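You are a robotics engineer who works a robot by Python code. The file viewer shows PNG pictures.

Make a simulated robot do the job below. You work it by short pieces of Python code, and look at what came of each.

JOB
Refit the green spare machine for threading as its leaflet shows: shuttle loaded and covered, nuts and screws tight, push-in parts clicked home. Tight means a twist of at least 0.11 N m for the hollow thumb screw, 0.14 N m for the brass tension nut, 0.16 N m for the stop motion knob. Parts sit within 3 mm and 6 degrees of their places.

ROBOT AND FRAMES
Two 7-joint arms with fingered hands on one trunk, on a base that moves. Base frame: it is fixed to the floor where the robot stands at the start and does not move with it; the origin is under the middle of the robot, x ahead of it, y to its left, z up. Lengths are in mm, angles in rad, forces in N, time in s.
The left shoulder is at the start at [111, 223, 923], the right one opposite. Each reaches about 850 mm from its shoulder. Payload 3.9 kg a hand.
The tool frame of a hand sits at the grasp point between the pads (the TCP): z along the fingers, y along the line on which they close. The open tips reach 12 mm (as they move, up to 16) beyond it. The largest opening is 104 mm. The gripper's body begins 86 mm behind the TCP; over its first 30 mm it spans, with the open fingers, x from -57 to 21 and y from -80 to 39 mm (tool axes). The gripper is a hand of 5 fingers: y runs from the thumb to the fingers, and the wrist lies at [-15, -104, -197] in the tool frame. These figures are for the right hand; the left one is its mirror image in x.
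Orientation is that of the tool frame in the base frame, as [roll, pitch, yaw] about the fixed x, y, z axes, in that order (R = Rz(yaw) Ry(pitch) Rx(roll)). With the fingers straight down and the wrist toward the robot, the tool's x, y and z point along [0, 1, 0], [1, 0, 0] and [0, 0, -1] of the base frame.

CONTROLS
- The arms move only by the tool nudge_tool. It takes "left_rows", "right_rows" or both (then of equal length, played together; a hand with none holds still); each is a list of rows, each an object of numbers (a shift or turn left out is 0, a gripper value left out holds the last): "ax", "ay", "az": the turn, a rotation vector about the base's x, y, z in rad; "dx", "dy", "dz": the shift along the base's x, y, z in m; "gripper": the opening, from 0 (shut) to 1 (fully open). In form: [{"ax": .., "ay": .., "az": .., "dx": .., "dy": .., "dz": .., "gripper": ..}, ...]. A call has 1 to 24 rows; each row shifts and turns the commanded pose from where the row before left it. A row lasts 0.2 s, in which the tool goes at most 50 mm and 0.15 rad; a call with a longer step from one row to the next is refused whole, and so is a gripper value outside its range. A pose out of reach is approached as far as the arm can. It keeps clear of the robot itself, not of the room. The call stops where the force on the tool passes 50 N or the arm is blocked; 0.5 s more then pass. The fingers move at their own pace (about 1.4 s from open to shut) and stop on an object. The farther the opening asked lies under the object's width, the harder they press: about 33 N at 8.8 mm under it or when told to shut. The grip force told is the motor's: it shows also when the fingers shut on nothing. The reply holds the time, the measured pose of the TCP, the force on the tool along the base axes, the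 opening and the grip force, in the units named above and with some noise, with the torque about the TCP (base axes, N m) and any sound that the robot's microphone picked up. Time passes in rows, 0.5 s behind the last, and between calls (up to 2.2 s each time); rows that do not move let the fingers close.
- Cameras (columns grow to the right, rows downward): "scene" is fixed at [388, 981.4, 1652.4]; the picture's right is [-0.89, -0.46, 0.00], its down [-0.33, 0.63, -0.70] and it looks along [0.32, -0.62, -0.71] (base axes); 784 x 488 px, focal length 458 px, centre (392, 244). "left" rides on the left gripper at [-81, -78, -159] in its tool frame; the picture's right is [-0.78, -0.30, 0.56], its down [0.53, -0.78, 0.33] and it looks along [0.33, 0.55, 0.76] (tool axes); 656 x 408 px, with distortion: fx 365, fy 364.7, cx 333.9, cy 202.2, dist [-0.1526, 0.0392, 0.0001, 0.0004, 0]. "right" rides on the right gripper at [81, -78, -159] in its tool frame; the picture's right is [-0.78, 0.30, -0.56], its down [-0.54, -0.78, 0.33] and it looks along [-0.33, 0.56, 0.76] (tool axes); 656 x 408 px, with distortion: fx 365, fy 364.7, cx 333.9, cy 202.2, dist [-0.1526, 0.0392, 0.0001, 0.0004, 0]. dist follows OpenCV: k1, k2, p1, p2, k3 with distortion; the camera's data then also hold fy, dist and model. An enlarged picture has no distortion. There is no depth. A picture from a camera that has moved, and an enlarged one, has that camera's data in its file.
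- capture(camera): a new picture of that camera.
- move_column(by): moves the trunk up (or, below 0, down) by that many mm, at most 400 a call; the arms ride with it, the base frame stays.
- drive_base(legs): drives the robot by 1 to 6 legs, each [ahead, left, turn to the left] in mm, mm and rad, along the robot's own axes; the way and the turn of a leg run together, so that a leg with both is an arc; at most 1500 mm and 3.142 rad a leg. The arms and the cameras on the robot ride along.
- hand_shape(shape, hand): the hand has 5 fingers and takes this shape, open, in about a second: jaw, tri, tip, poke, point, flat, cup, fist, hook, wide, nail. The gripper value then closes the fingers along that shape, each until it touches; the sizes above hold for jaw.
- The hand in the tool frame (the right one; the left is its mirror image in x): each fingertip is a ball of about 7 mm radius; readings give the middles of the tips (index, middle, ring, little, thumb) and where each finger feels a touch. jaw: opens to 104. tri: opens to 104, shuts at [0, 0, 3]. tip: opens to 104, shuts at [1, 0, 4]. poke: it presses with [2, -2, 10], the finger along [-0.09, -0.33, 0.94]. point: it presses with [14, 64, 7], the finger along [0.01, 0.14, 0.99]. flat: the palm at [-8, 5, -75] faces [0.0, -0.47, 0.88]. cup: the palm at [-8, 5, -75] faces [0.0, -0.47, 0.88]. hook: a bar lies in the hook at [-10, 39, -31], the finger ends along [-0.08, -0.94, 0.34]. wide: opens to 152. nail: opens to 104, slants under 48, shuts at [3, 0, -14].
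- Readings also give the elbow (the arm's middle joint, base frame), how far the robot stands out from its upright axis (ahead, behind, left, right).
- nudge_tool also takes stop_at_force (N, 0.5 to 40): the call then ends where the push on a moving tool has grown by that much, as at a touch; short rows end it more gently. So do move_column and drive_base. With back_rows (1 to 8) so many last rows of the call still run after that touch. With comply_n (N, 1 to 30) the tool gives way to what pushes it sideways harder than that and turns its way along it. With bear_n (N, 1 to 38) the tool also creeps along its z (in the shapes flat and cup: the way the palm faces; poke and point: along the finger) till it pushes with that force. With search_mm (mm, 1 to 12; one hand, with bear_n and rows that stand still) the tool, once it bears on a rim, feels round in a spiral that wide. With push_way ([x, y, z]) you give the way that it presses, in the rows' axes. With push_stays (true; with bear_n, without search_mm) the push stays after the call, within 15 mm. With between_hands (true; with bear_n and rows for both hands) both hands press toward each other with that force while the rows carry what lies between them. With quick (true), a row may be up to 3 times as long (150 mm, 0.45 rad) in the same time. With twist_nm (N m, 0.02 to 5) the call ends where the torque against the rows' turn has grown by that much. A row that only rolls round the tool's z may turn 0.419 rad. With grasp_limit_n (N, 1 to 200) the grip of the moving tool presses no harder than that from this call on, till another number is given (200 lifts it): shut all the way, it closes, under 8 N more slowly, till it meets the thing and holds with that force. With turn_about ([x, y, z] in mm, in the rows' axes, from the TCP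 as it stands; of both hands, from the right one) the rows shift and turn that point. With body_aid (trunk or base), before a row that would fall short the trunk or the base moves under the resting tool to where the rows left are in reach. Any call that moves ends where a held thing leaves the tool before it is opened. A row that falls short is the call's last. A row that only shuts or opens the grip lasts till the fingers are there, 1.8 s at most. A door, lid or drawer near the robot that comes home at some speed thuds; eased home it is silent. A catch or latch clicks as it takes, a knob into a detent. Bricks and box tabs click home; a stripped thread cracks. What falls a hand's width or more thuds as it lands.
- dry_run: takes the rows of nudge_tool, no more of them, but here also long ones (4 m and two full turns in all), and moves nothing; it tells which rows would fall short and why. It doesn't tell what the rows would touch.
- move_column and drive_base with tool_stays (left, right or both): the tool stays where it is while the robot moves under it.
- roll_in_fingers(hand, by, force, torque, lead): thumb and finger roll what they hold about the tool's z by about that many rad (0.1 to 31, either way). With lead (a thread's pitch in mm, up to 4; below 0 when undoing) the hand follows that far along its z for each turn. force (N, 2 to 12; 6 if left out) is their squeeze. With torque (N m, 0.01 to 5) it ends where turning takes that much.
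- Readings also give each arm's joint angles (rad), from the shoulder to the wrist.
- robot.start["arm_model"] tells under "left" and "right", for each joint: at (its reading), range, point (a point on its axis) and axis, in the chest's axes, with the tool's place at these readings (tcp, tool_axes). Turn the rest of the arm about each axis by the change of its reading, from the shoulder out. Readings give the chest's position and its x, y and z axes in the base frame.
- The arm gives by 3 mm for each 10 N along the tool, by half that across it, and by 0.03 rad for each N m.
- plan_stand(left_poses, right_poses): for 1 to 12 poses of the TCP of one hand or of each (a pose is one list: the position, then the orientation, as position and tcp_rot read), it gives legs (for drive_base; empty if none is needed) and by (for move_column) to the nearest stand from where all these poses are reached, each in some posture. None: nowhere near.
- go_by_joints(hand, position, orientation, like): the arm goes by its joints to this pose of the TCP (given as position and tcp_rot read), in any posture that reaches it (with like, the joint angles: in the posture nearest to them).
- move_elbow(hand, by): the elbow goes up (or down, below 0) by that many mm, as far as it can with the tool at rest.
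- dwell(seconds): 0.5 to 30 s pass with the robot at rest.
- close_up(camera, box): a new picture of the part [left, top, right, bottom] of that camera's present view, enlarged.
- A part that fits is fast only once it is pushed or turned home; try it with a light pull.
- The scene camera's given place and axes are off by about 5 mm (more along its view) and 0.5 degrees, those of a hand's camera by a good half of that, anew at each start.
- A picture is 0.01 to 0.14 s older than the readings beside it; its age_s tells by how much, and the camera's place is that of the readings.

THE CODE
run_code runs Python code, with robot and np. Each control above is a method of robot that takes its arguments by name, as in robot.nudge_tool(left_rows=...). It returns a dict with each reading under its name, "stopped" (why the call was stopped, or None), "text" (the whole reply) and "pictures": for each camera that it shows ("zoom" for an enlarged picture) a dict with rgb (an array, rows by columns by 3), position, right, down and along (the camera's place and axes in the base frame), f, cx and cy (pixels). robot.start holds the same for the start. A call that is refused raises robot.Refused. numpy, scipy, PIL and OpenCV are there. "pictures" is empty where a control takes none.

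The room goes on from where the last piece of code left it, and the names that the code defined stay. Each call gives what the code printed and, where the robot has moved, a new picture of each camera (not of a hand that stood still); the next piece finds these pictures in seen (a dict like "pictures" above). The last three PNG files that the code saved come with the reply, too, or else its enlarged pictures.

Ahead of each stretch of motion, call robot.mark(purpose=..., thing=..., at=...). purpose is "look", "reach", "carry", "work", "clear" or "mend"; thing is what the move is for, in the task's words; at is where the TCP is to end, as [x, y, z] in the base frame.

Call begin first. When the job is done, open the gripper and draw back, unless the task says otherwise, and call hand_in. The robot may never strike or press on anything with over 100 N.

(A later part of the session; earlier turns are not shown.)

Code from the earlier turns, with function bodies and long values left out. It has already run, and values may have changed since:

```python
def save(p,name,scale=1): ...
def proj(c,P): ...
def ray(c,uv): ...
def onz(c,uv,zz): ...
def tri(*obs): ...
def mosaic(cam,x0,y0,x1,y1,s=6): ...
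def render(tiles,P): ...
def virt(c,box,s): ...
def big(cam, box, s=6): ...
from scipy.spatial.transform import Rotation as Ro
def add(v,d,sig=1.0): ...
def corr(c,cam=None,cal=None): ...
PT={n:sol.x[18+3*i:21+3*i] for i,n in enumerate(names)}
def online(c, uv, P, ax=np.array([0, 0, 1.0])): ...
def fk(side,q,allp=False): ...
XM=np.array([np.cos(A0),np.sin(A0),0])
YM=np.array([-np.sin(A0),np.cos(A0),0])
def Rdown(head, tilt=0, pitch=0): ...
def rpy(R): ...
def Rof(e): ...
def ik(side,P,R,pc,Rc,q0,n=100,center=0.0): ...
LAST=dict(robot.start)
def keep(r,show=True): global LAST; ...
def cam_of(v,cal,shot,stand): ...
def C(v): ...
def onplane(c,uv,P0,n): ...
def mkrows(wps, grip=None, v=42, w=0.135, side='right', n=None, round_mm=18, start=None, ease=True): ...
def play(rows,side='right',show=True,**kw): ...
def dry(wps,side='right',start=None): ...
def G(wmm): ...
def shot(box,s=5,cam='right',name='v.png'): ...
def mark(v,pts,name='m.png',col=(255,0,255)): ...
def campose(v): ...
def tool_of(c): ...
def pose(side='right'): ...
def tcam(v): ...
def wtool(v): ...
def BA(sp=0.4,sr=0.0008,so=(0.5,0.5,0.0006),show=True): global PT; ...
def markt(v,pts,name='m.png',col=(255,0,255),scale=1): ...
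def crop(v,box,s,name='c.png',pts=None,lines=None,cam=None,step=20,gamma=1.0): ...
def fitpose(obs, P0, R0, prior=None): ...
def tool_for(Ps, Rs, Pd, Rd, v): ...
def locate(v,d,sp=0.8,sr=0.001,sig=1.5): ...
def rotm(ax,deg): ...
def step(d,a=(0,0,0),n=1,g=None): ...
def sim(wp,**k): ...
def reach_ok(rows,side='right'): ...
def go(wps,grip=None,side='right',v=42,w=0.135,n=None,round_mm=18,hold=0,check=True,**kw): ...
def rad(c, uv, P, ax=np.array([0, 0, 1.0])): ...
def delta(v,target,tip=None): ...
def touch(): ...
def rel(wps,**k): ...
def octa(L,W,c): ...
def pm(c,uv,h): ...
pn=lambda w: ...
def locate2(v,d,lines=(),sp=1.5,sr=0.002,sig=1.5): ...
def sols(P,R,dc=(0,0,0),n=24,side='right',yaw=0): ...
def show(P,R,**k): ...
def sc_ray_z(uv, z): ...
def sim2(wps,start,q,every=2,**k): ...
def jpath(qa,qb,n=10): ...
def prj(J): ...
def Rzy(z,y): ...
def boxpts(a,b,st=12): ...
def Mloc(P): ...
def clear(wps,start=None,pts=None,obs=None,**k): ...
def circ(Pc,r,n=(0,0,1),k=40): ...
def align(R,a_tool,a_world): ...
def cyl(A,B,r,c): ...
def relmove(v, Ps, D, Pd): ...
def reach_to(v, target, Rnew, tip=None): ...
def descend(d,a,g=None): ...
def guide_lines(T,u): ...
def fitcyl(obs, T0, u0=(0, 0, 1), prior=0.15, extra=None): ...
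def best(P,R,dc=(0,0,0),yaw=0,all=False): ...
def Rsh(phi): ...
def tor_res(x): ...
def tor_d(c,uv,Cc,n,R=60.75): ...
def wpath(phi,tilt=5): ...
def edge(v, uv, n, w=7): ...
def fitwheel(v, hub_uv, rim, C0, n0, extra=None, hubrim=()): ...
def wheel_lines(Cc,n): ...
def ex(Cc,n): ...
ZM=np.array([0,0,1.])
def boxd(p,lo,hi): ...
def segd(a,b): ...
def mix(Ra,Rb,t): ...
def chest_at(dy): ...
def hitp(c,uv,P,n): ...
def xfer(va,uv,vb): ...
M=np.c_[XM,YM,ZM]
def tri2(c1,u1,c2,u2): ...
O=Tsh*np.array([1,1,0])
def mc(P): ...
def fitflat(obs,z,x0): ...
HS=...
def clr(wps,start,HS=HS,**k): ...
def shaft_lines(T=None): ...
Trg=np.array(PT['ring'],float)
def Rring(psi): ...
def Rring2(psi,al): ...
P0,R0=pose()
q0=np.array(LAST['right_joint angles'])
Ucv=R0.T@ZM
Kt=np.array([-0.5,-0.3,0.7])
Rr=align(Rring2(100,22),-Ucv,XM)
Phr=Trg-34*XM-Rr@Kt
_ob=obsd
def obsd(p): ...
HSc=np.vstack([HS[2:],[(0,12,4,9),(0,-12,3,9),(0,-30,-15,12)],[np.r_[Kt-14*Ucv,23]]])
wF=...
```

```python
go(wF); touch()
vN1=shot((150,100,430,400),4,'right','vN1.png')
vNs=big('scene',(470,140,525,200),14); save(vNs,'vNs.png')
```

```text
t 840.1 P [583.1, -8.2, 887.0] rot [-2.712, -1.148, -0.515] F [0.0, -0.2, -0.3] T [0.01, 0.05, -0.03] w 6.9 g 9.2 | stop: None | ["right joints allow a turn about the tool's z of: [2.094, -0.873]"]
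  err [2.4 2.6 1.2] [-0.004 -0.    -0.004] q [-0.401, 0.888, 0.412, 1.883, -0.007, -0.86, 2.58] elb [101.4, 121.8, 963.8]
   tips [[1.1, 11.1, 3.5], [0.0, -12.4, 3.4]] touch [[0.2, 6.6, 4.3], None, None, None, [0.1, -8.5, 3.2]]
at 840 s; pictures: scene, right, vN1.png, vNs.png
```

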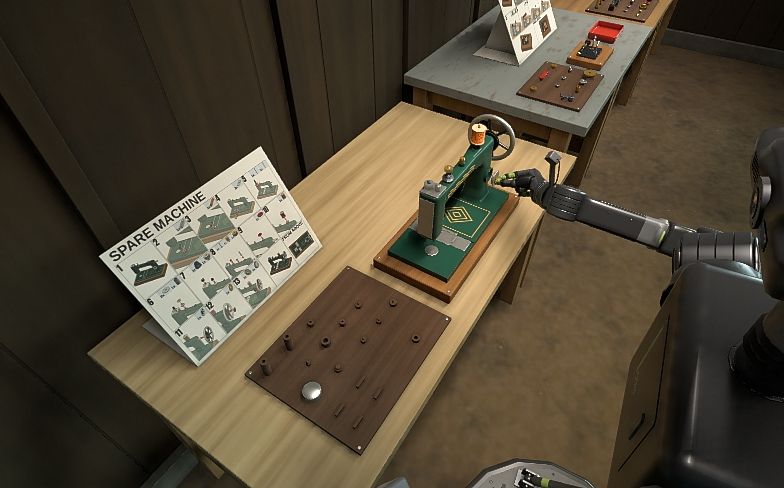

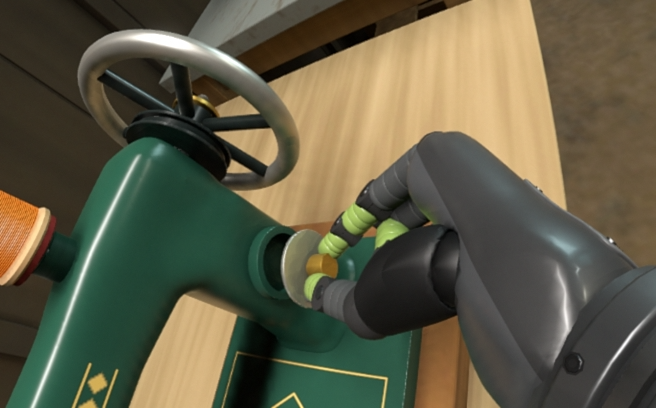

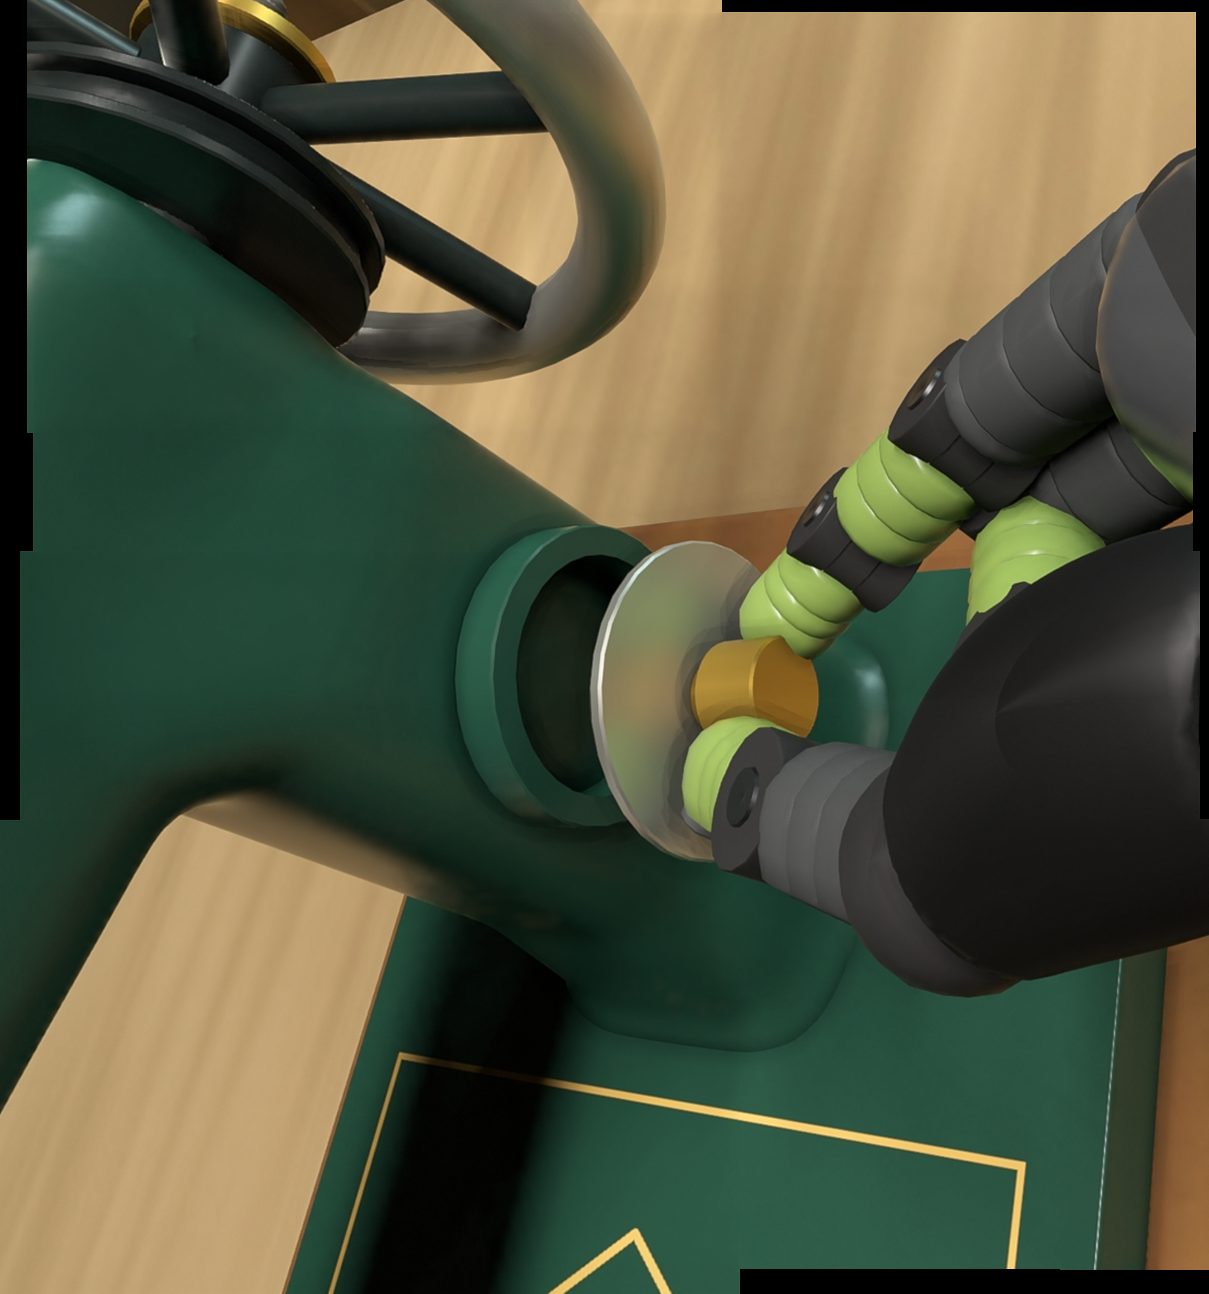

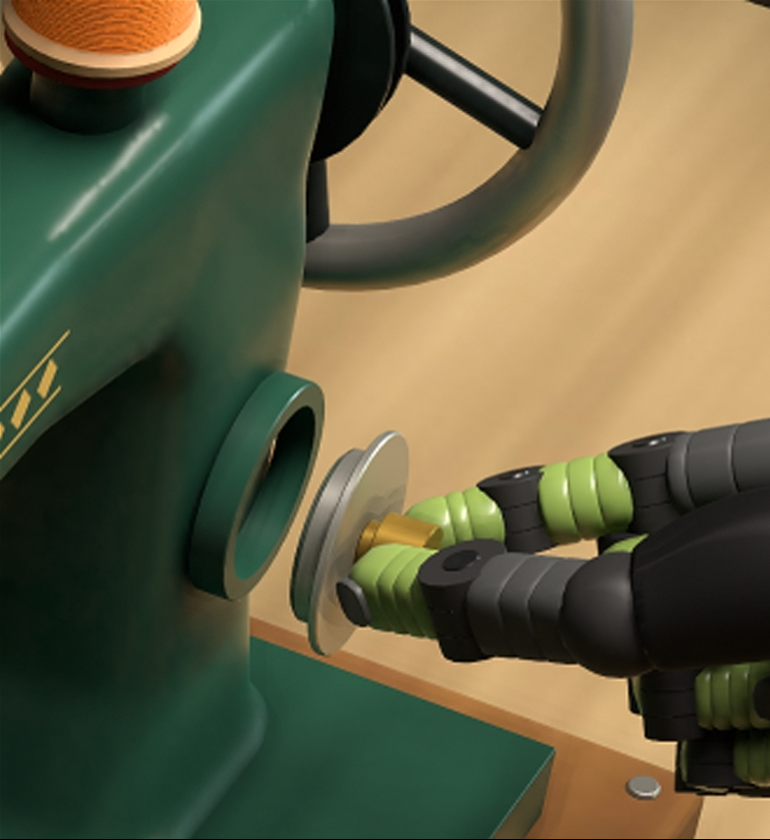

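```python
print({k:proj(C(vN1),PT[k]).round(1).tolist() for k in ['gbr','gfr','dr','ring']})
crop(vN1,(440,510,840,880),3,'c.png',gamma=0.7)
vNs=big('scene',(481,163,505,190),36); crop(vNs,(0,0,vNs['rgb'].shape[1],vNs['rgb'].shape[0]),1,'c2.png',gamma=0.7,step=50)
```

```text
{'gbr': [412.7, 1060.3], 'gfr': [1036.2, 1171.2], 'dr': [649.8, 1236.6], 'ring': [620.1, 684.1]}
at 840 s; pictures: c.png, c2.png
```

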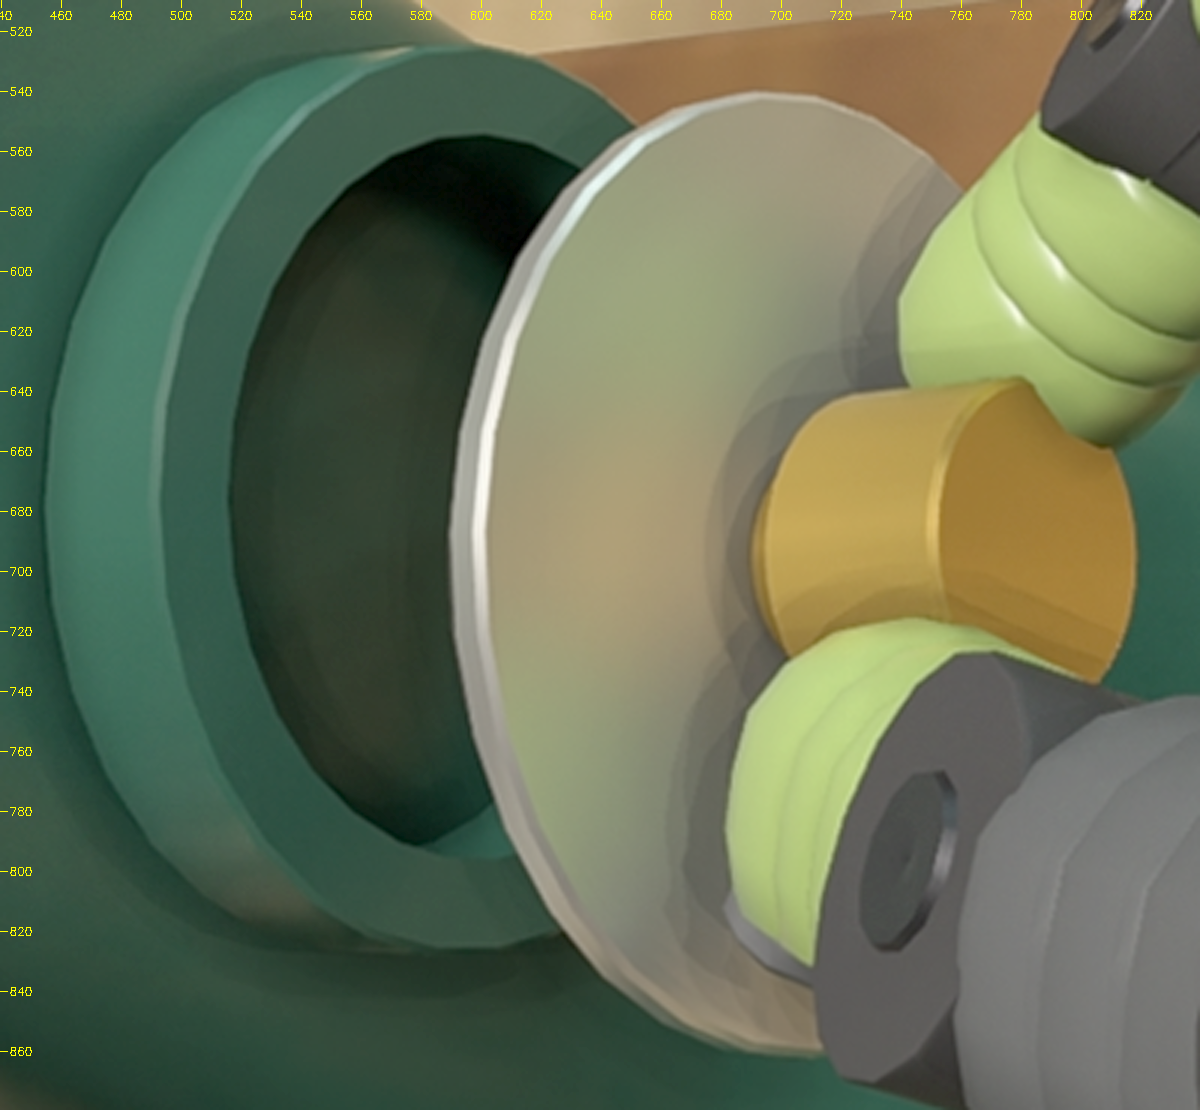

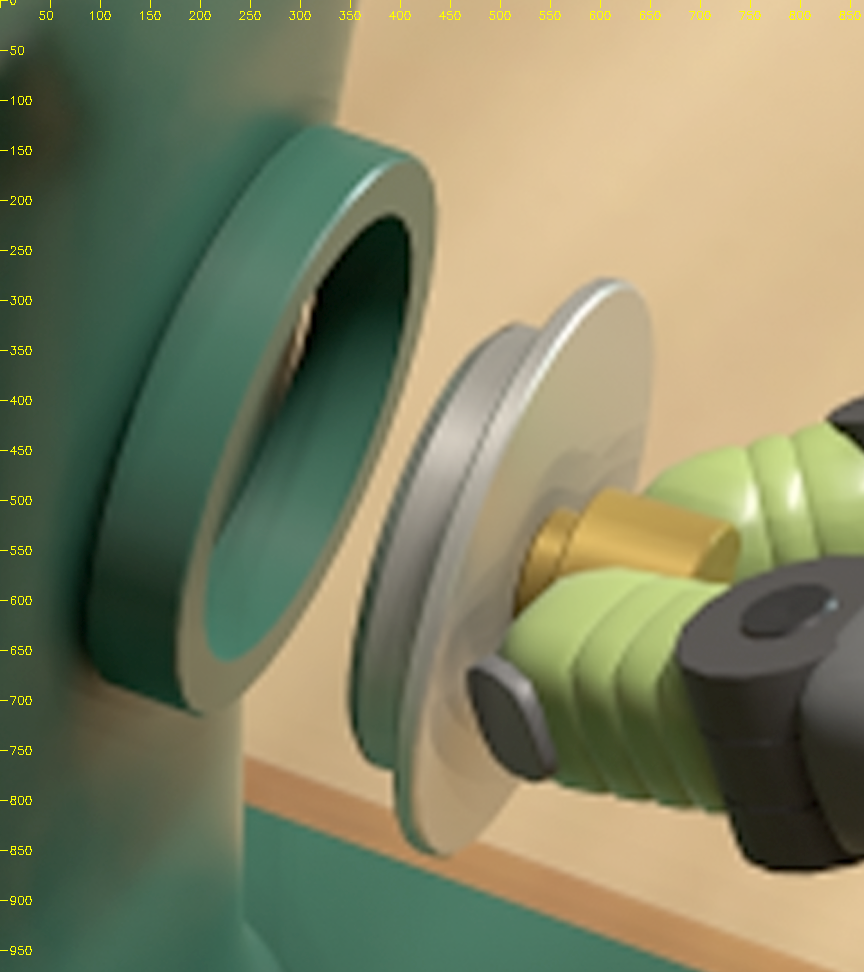

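```python
locate2(vN1,{'gbr':(402,1056),'gfr':(1023,1166),'dr':(636,1232)},sp=2,sr=0.003)
ch,cs=C(vN1),C(vNs)
ring_obs=lambda ch,cs:[(ch,'c',0,'r',[(516,675),(528,608),(557,567),(598,554),(630,564),(527,735),(556,780),(595,797)]),
     (ch,'c',0,'R',[(491,675),(505,597),(540,546),(595,525),(640,541),(504,745),(545,808),(595,826)]),
     (cs,'c',0,'r',[(205,615),(228,505),(275,380),(330,270),(388,214),(412,265),(392,380),(345,500),(285,610),(228,660)]),
     (cs,'c',0,'R',[(179,660),(207,500),(275,330),(345,205),(402,153),(436,220),(410,380),(340,560),(265,675),(212,715)])]
Tr,ur,Er=fitcyl(ring_obs(ch,cs),Trg,-XM,prior=0.004,extra=dict(r=(17.4,1),R=(22.4,1))); print((Tr-Trg)@M)
cov_obs=[(ch,'c',0,'r',[(750,685),(757,652),(776,637),(812,664),(819,695),(810,732)]),
     (ch,'c',9.5,'r',[(695,690),(703,656),(700,722)]),
     (ch,'c',12.9,'R',[(599,690),(612,615),(645,561),(697,541),(745,559),(610,770),(645,829),(700,859)]),
     (ch,'c',14.6,'R',[(590,690),(602,617),(599,765),(632,825)]),
     (cs,'c',12.9,'R',[(412,790),(440,620),(495,460),(560,335),(612,281),(653,350),(642,470),(490,820),(445,856)]),
     (cs,'c',14.6,'R',[(395,790),(422,610),(478,455),(545,330)]),
     (cs,'c',0,'r',[(738,535),(722,521),(695,565),(730,575)]),
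     (cs,'c','hs','rs',[(350,700),(372,570),(420,445),(475,350),(362,755)])]
Pw,Rw=wtool(vN1)
Tc,uc,Ec=fitcyl(cov_obs,Pw+Rw@Kt,-XM,prior=0.1,extra=dict(r=(7.45,.2),R=(22,.5),hs=(20,2),rs=(17,1)))
print('tool',(Rw.T@(Tc-Pw)).round(1),(Rw.T@uc).round(3)); Sp=Tc-20*uc
print('spigot rel',((Sp-Tr)@M).round(2),'axis',(uc@M).round(3))
```

```text
shot [ 1.8463  0.9055  0.4002 -0.0003  0.0008 -0.0009] res px [-0.5  0.  -0.4  0.1  1.1 -0. ]
T [614.41 -13.92 888.4 ] u [-0.996  0.087  0.002] {'r': 17.6, 'R': 21.98} res [ 0.06  0.29  0.43  0.02 -0.09  0.01  0.06 -0.07  0.22  0.36  0.26 -0.05 -0.18 -0.05 -0.12 -0.48  0.24 -0.24 -0.49 -0.31 -0.65 -0.25 -0.02 -0.17 -0.05  0.24
  0.23  0.16 -0.11 -0.   -0.21 -0.38  0.14  0.33  0.14  0.17]
[ 0.09203321 -0.44097386  0.37229374]
T [582.16  -7.82 887.14] u [-0.997  0.063  0.041] {'r': 7.46, 'R': 22.01, 'hs': 19.93, 'rs': 17.16} res [ 0.05  0.18 -0.08 -0.07  0.06 -0.07  0.02  0.22  0.    0.06  0.1   0.24 -0.1  -0.15  0.23 -0.11 -0.5  -0.01  0.14  0.18 -0.12  0.22  0.09  0.05  0.01 -0.18
 -0.1   0.39  0.19  0.4  -0.12 -0.14 -0.35 -0.5  -0.22 -0.01 -0.05 -0.45  0.15  0.19 -0.08 -0.28  0.03]
tool [-0.4  0.2  1.3] [-0.331  0.046 -0.943]
spigot rel [-12.72   3.63  -2.09] axis [-0.999 -0.033  0.041]
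at 840 s; pictures: none, as the robot has not moved
```

```python
PT['ring']=Tr.copy()
ax=np.cross(uc,-XM); D=Ro.from_rotvec(ax).as_matrix()
d,a=relmove(vN1,Sp,D,Tr-3*XM); print(d.round(1),a.round(3))
lat=d-XM*(d@XM)
r=play(step(lat+0.5*(d@XM)*XM,a)+step(0.5*(d@XM)*XM)+[{}]); touch()
vN2=shot((150,100,430,400),4,'right',None)
print({k:proj(C(vN2),PT[k]).round(1).tolist() for k in ['gbr','gfr','dr','ring']})
crop(vN2,(350,1000,1100,1290),1,'c3.png',pts={k:PT[k] for k in ['gbr','gfr','dr']},step=50)
crop(vN2,(460,510,860,880),3,'c.png',gamma=0.7)
vNs2=big('scene',(481,163,505,190),36); crop(vNs2,(0,0,vNs2['rgb'].shape[1],vNs2['rgb'].shape[0]),1,'c2.png',gamma=0.7,step=50)
```

```text
[ 9.3 -3.8  1.2] [-0.004 -0.041 -0.033]
t 841.1 P [592.0, -13.4, 887.6] rot [-2.661, -1.182, -0.586] F [-0.5, 0.2, -0.9] T [0.01, 0.0, 0.01] w 6.9 g 9.2 | stop: None | ["right joints allow a turn about the tool's z of: [2.269, -0.873]"]
   tips [[1.1, 11.1, 3.5], [0.0, -12.4, 3.4]] touch [[0.3, 7.2, 3.4], None, None, None, [0.2, -7.6, 2.9]]
{'gbr': [464.1, 1113.9], 'gfr': [1118.2, 1214.8], 'dr': [715.0, 1293.4], 'ring': [660.6, 712.2]}
at 841 s; pictures: scene, right, c3.png, c.png, c2.png
```

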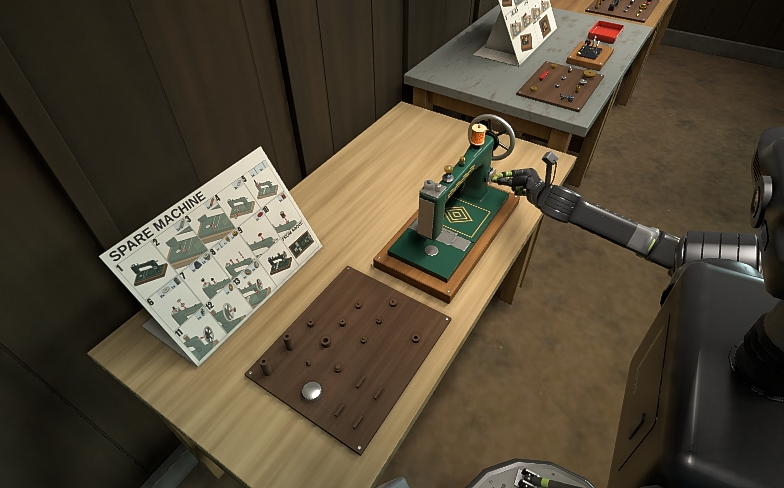

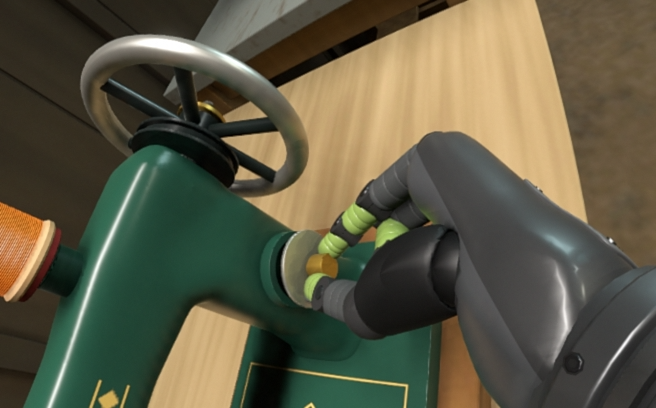

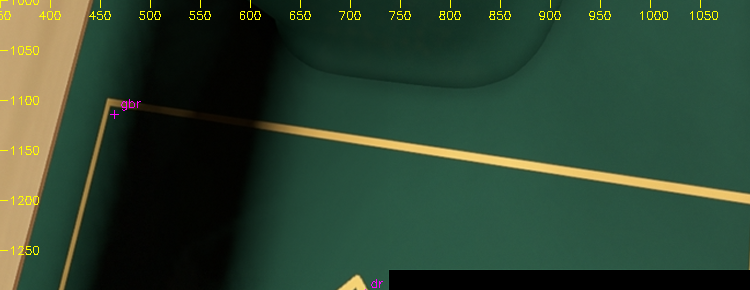

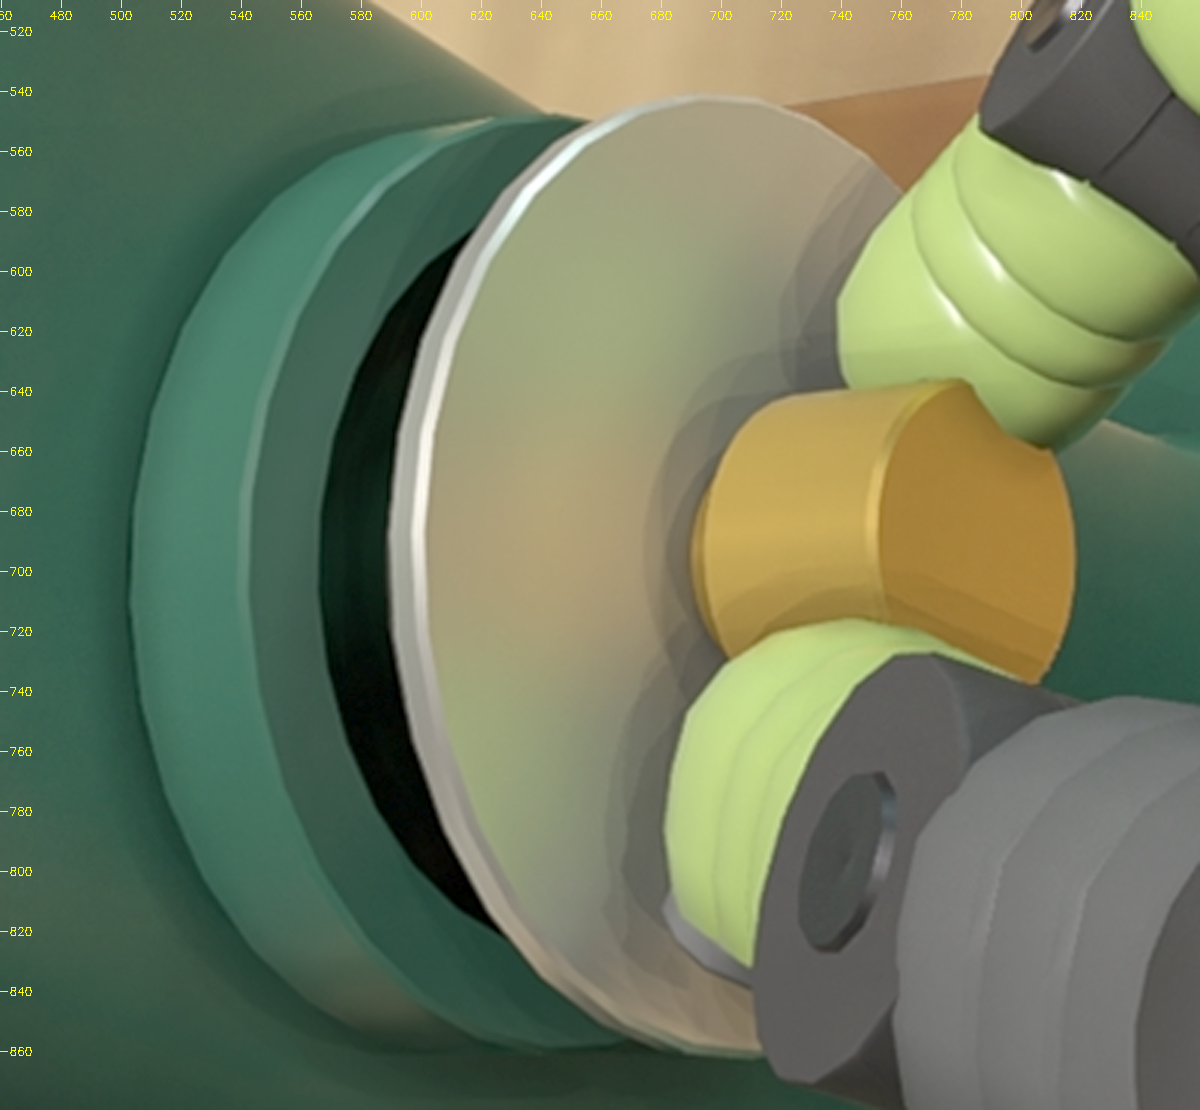

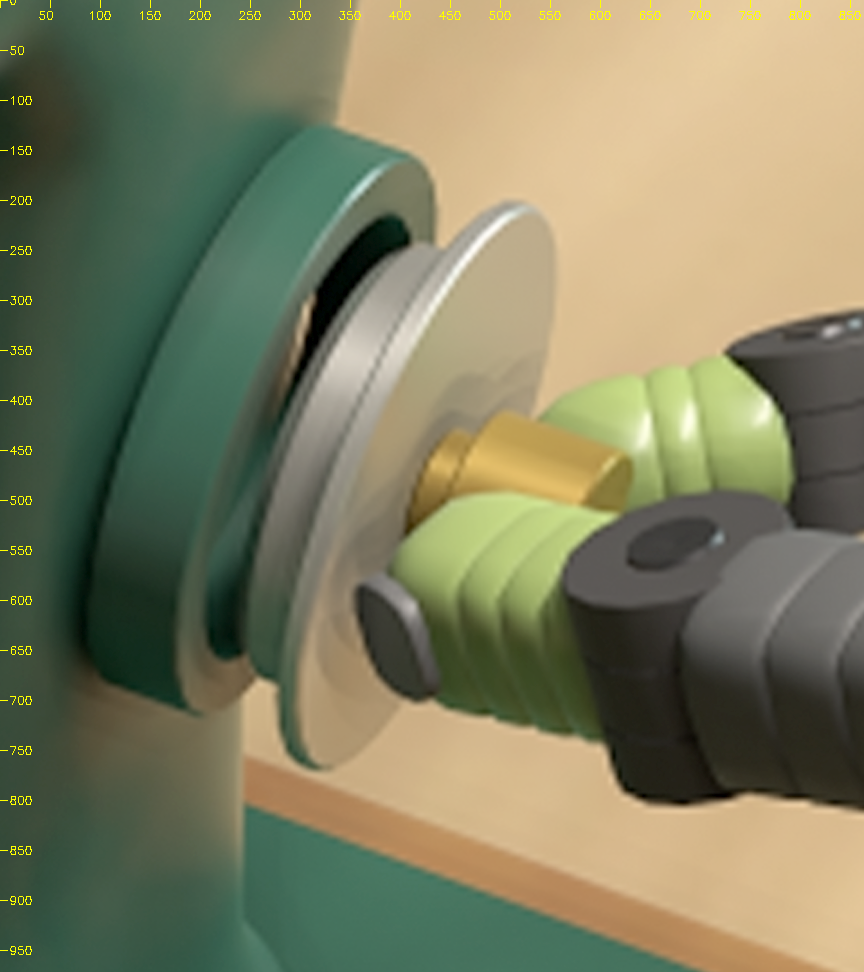

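```python
locate2(vN2,{'gbr':(459,1101),'dr':(707,1279)},lines=[('gbr','gfr',[(1100,1197.5),(800,1152)])],sp=2,sr=0.003)
ch,cs=C(vN2),C(vNs2)
robs=[(ch,'c',0,'r',[(566,695),(578,635),(603,597),(575,758),(600,802),(625,820)]),
     (ch,'c',0,'R',[(541,700),(553,625),(585,573),(630,549),(552,768),(590,833),(640,858)])]+ring_obs(ch,cs)[2:]
Tr2,ur,Er=fitcyl(robs,Trg,-XM,prior=0.004,extra=dict(r=(17.55,.1),R=(22.0,.1))); print((Tr2-Tr)@M)
cobs=[(ch,)+o[1:] for o in cov_obs[:4]]+[
     (cs,'c',12.9,'R',[(297,705),(327,535),(388,375),(460,252),(514,203),(556,270),(541,385),(372,735),(328,770)]),
     (cs,'c',14.6,'R',[(279,700),(308,525),(368,372),(440,250)]),
     (cs,'c',0,'r',[(632,470),(619,450),(586,495),(622,505)]),
     (cs,'c','hs','rs',[(243,610),(268,480),(318,358),(378,265),(252,668)])]
Pw,Rw=wtool(vN2)
Tc,uc,Ec=fitcyl(cobs,Pw+Rw@Kt,-XM,prior=0.1,extra=dict(r=(7.45,.2),R=(22,.5),hs=(20,2),rs=(17,1)))
print('tool',(Rw.T@(Tc-Pw)).round(1),(Rw.T@uc).round(3)); Sp=Tc-20*uc
print('spigot rel',((Sp-Tr2)@M).round(2),'axis',(uc@M).round(3))
```

```text
shot [ 1.1858  1.6437 -0.6262 -0.0014 -0.     -0.0008] res px [-0.4  0.4  0.5 -0.6  0.  -0.5]
T [614.45 -13.77 887.85] u [-0.996  0.091  0.   ] {'r': 17.4, 'R': 21.86} res [-0.08 -0.14 -0.14  0.12  0.2   0.02 -0.08 -0.04 -0.08 -0.17 -0.06  0.   -0.21  0.07 -0.28 -0.4  -0.07  0.04 -0.08  0.   -0.18 -0.11 -0.07  0.01  0.1  -0.02
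  0.26  0.38 -0.26  0.13  0.28  0.03 -0.16]
[ 0.02977787  0.15616945 -0.5525451 ]
T [592.21 -12.1  886.77] u [-0.995  0.095  0.018] {'r': 7.31, 'R': 21.82, 'hs': 20.0, 'rs': 16.49} res [-0.25 -0.14 -0.26  0.08  0.29  0.34 -0.14  0.02 -0.01 -0.19 -0.17  0.08 -0.12 -0.18  0.13  0.08  0.01 -0.24 -0.09  0.1   0.06 -0.05  0.12  0.24  0.36  0.55
  0.1   0.17 -0.4  -0.11 -0.29  0.01 -0.    0.03  0.12  0.17 -0.17 -0.31 -0.21  0.01  0.04  0.19 -0.04]
tool [-0.1  0.5  1.4] [-0.314  0.037 -0.949]
spigot rel [-2.3  -0.46 -1.44] axis [-1.    -0.001  0.018]
at 841 s; pictures: none, as the robot has not moved
```

```python
robot.mark(purpose='work',thing='inspection cover',at=[float(x) for x in pose()[0]+8*XM])
D=Ro.from_rotvec(0.7*np.cross(uc,-XM)).as_matrix()
d,a=relmove(vN2,Sp,D,Tr2-1.6*XM); print(d.round(2),a.round(3))
P0,R0=pose()
r=play(step(d,a)+[{}]+step(8*XM,n=6),stop_at_force=3); touch()
print(((pose()[0]-P0)@M).round(1))
vN3=shot((150,100,430,400),4,'right',None)
crop(vN3,(460,510,860,880),3,'c.png',gamma=0.7)
vNs3=big('scene',(481,163,505,190),36); crop(vNs3,(0,0,vNs3['rgb'].shape[1],vNs3['rgb'].shape[0]),1,'c2.png',gamma=0.7,step=50)
```

```text
[0.73 0.4  1.17] [-0.001 -0.013 -0.001]
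t 843.1 P [595.5, -13.3, 889.3] rot [-2.649, -1.197, -0.597] F [-1.7, -0.2, -2.4] T [-0.05, 0.01, -0.03] w 6.9 g 8.7 | stop: stopped in row 8 (right hand): the force on the tool changed by as much as was asked; the commanded pose now lies on the row's line, as far along as the tool got | ["right joints allow a turn about the tool's z of: [2.269, -0.873]", "stopped in row 8 (right hand): the force on the tool changed by as much as was asked; the commanded pose now lies on the row's line, as far along as the tool got"]
   tips [[1.1, 11.1, 3.5], [0.6, -12.8, 3.1]] touch [[0.8, 7.0, 3.6], None, None, None, [0.8, -8.0, 2.8]]
[2.3 0.8 1.9]
at 843 s; pictures: scene, right, c.png, c2.png
```

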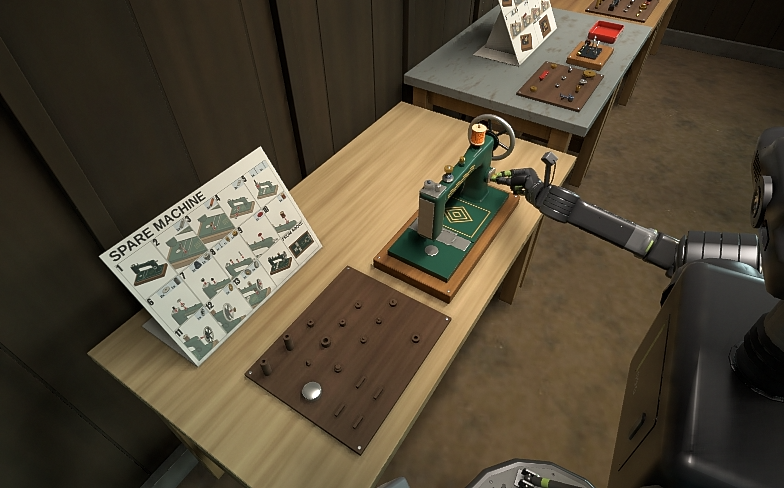

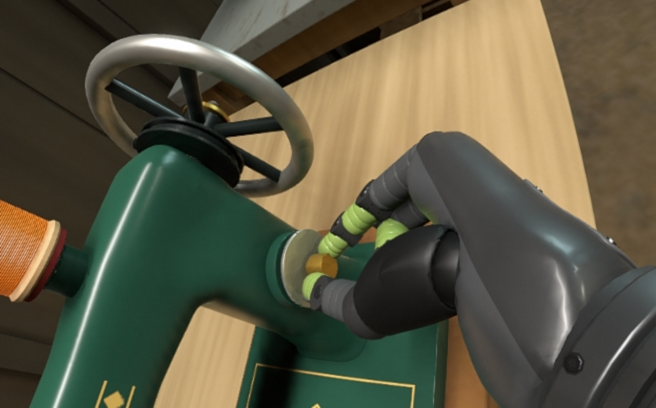

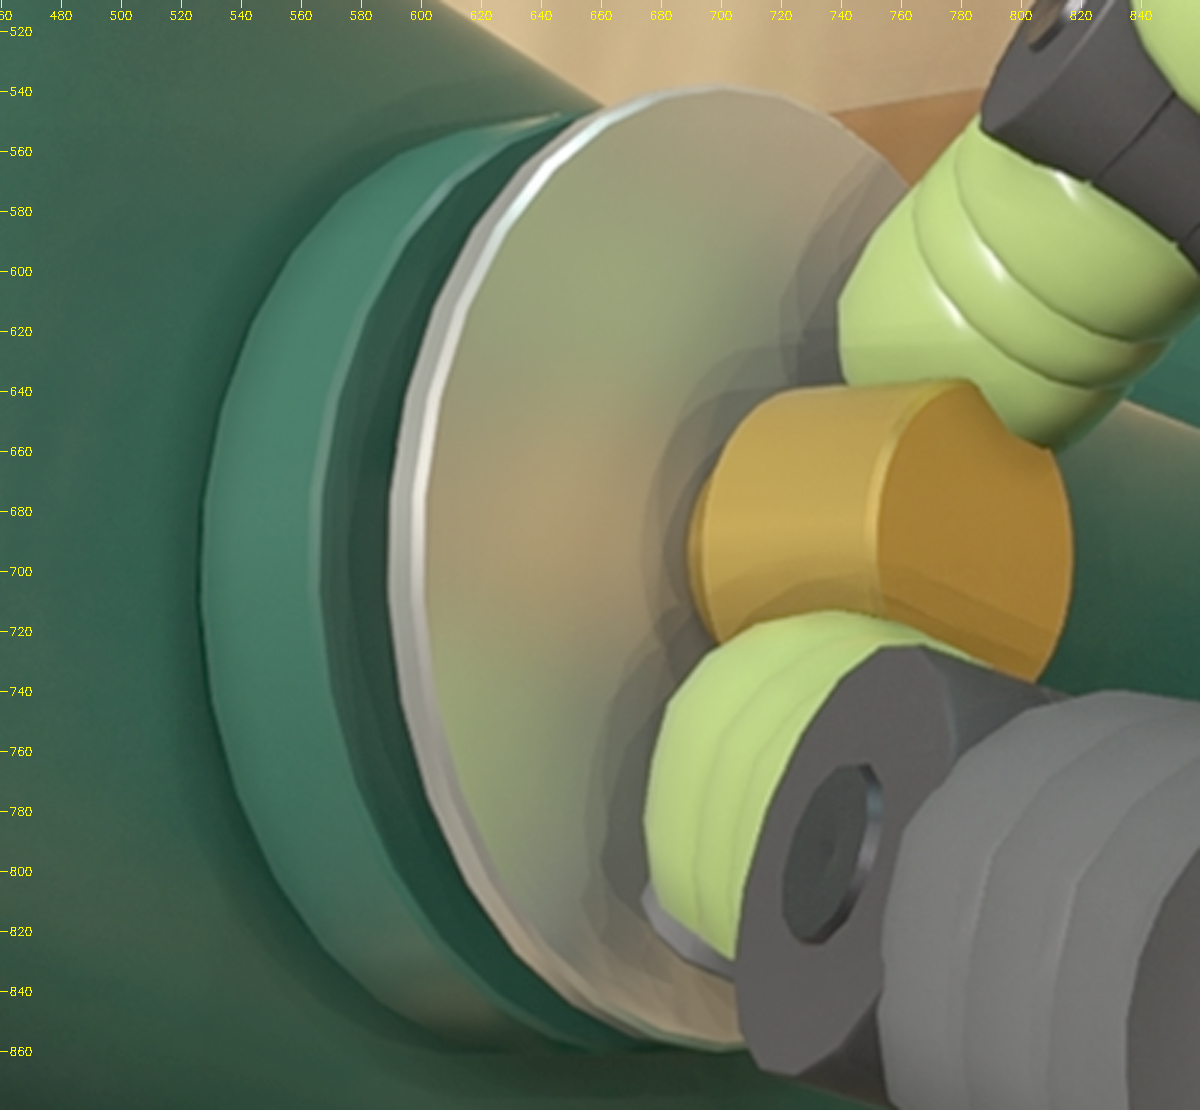

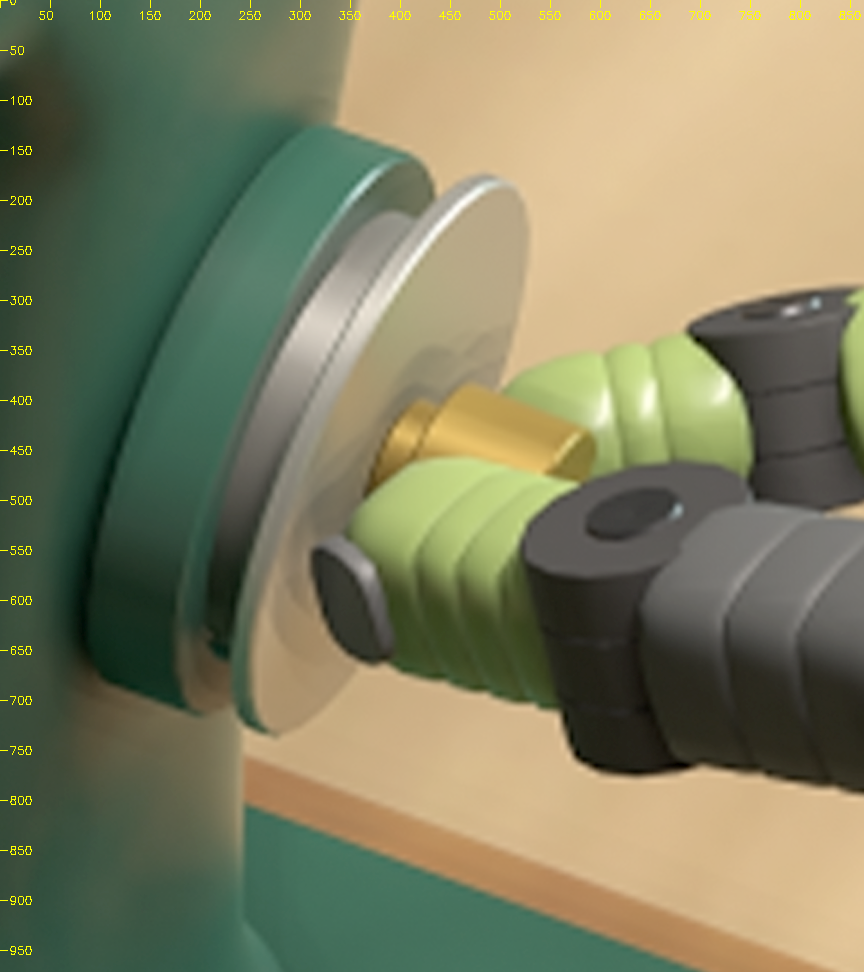

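```python
P0,R0=pose()
r=play(step(-0.8*ZM+0.3*YM+0.3*XM)+step(8*XM,n=8),stop_at_force=6); touch()
print(((pose()[0]-P0)@M).round(1))
vN3=shot((150,100,430,400),4,'right',None)
crop(vN3,(460,510,860,880),3,'c.png',gamma=0.7)
vNs3=big('scene',(481,163,505,190),36); crop(vNs3,(0,0,vNs3['rgb'].shape[1],vNs3['rgb'].shape[0]),1,'c2.png',gamma=0.7,step=50)
```

```text
t 845.5 P [600.3, -12.7, 889.6] rot [-2.649, -1.197, -0.597] F [-3.0, -1.5, -0.7] T [0.03, -0.01, -0.02] w 6.6 g 9.1 | stop: stopped in row 9 (right hand): the force on the tool changed by as much as was asked; the commanded pose now lies on the row's line, as far along as the tool got | ["right joints allow a turn about the tool's z of: [2.269, -0.873]", 'heard: snap', "stopped in row 9 (right hand): the force on the tool changed by as much as was asked; the commanded pose now lies on the row's line, as far along as the tool got"]
   tips [[0.9, 11.9, 4.7], [0.2, -13.2, 3.3]] touch [[0.0, 7.1, 4.0], None, None, None, [-0.4, -7.8, 4.0]]
[ 5.6  1.2 -0. ]
at 845 s; pictures: scene, right, c.png, c2.png
```

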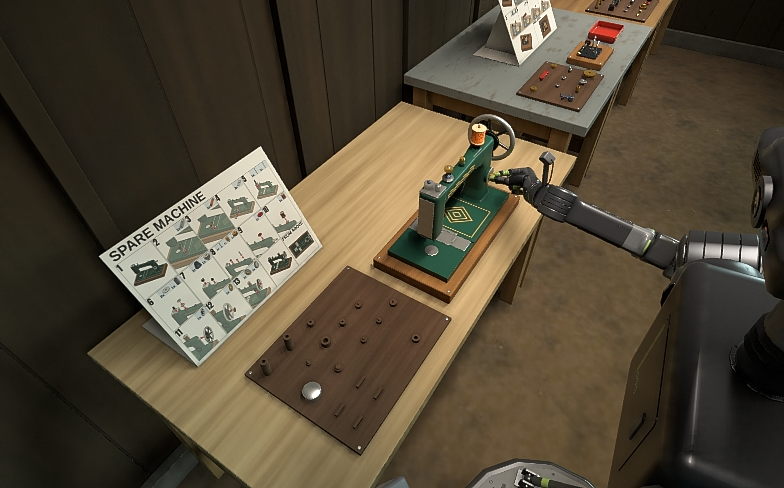

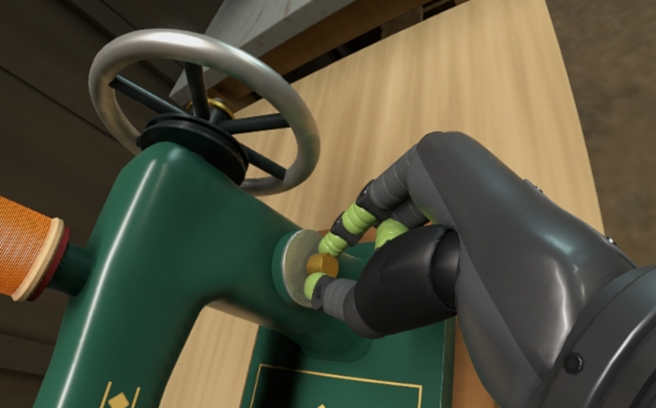

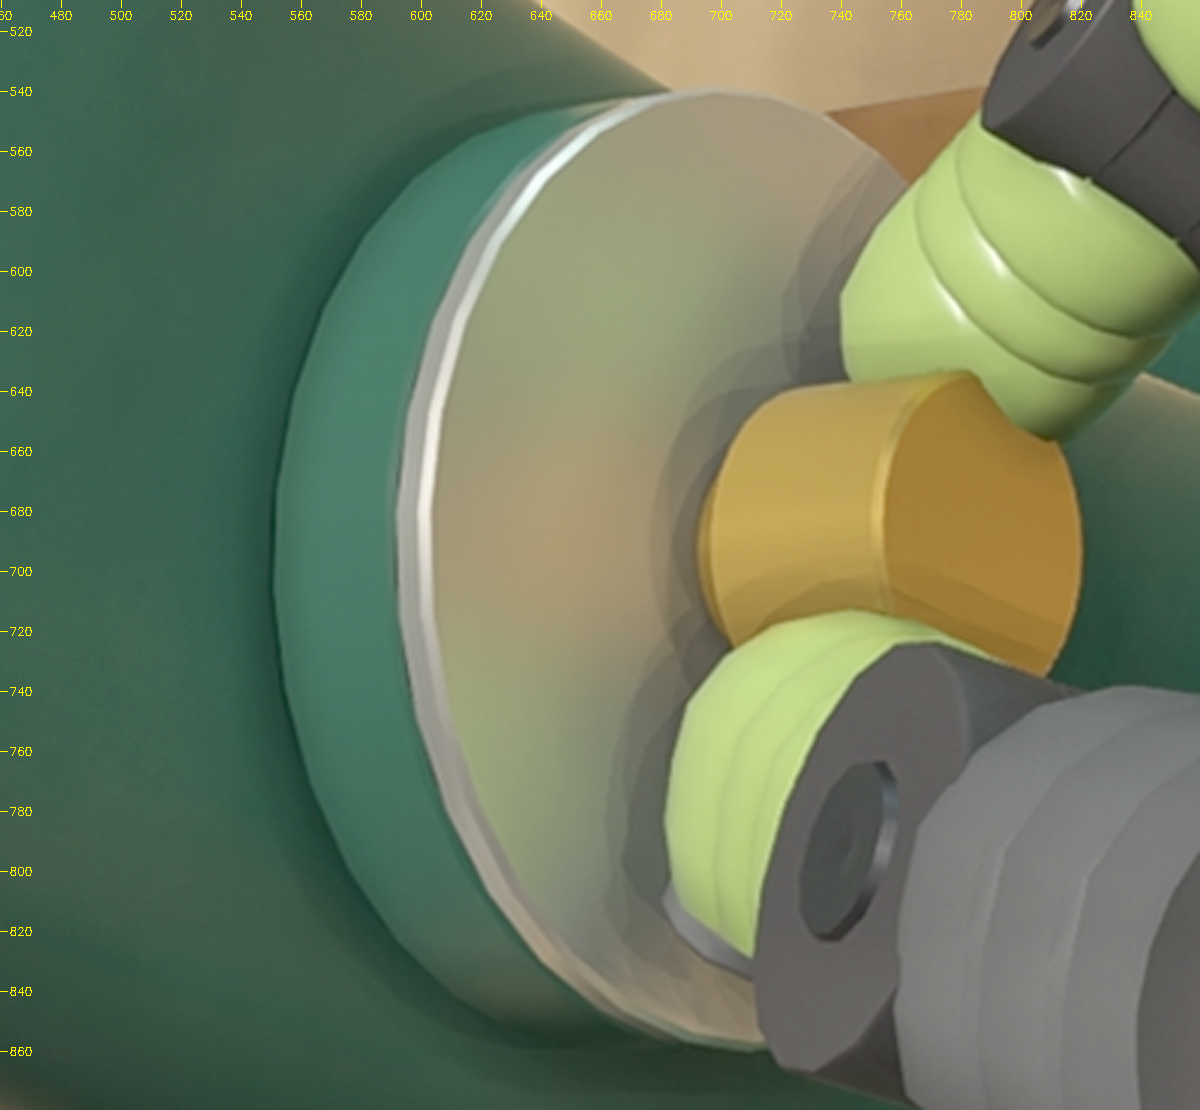

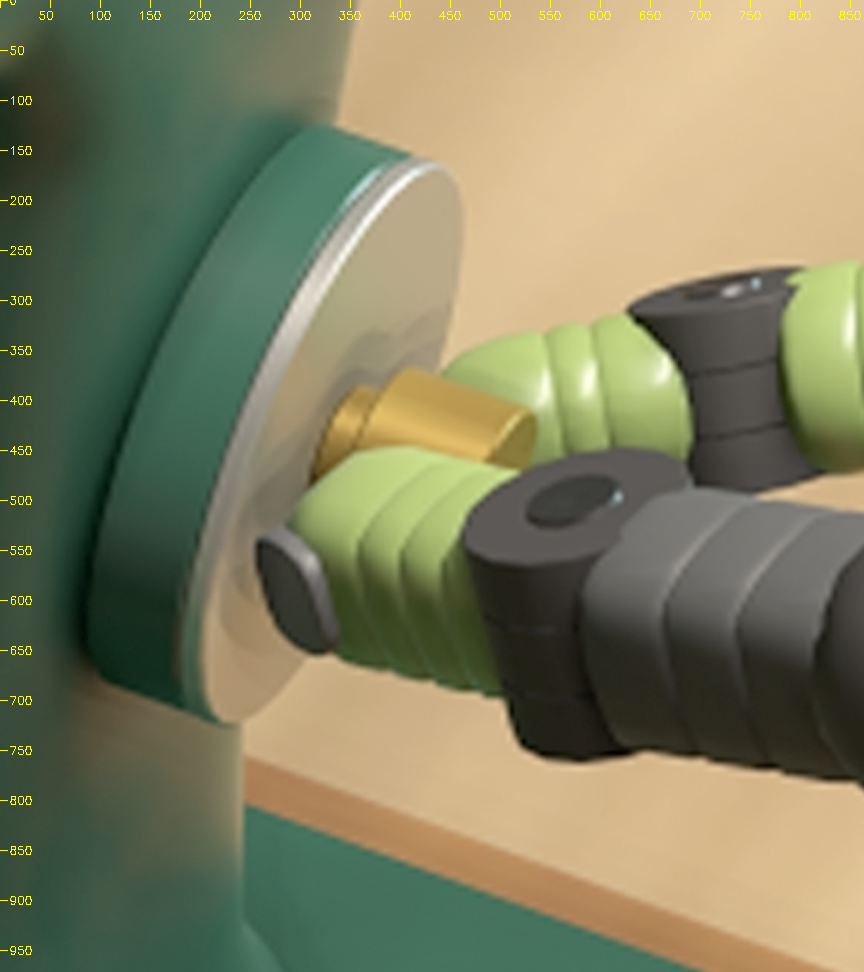

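```python
r=play(step(-3.2*XM-0.3*YM,n=3)+[{}]*3); touch()
vNs4=big('scene',(481,163,505,190),36); crop(vNs4,(0,0,vNs4['rgb'].shape[1],vNs4['rgb'].shape[0]),1,'c2.png',gamma=0.7,step=50)
```

```text
t 846.7 P [597.9, -12.8, 889.1] rot [-2.645, -1.198, -0.6] F [3.2, -2.1, 0.3] T [-0.01, 0.01, 0.0] w 6.6 g 8.6 | stop: None | ["right joints allow a turn about the tool's z of: [2.269, -0.873]"]
   tips [[0.9, 11.9, 4.7], [0.2, -13.2, 3.3]] touch [[0.5, 6.8, 5.0], None, None, None, [1.0, -7.1, 3.2]]
at 847 s; pictures: scene, c2.png
```

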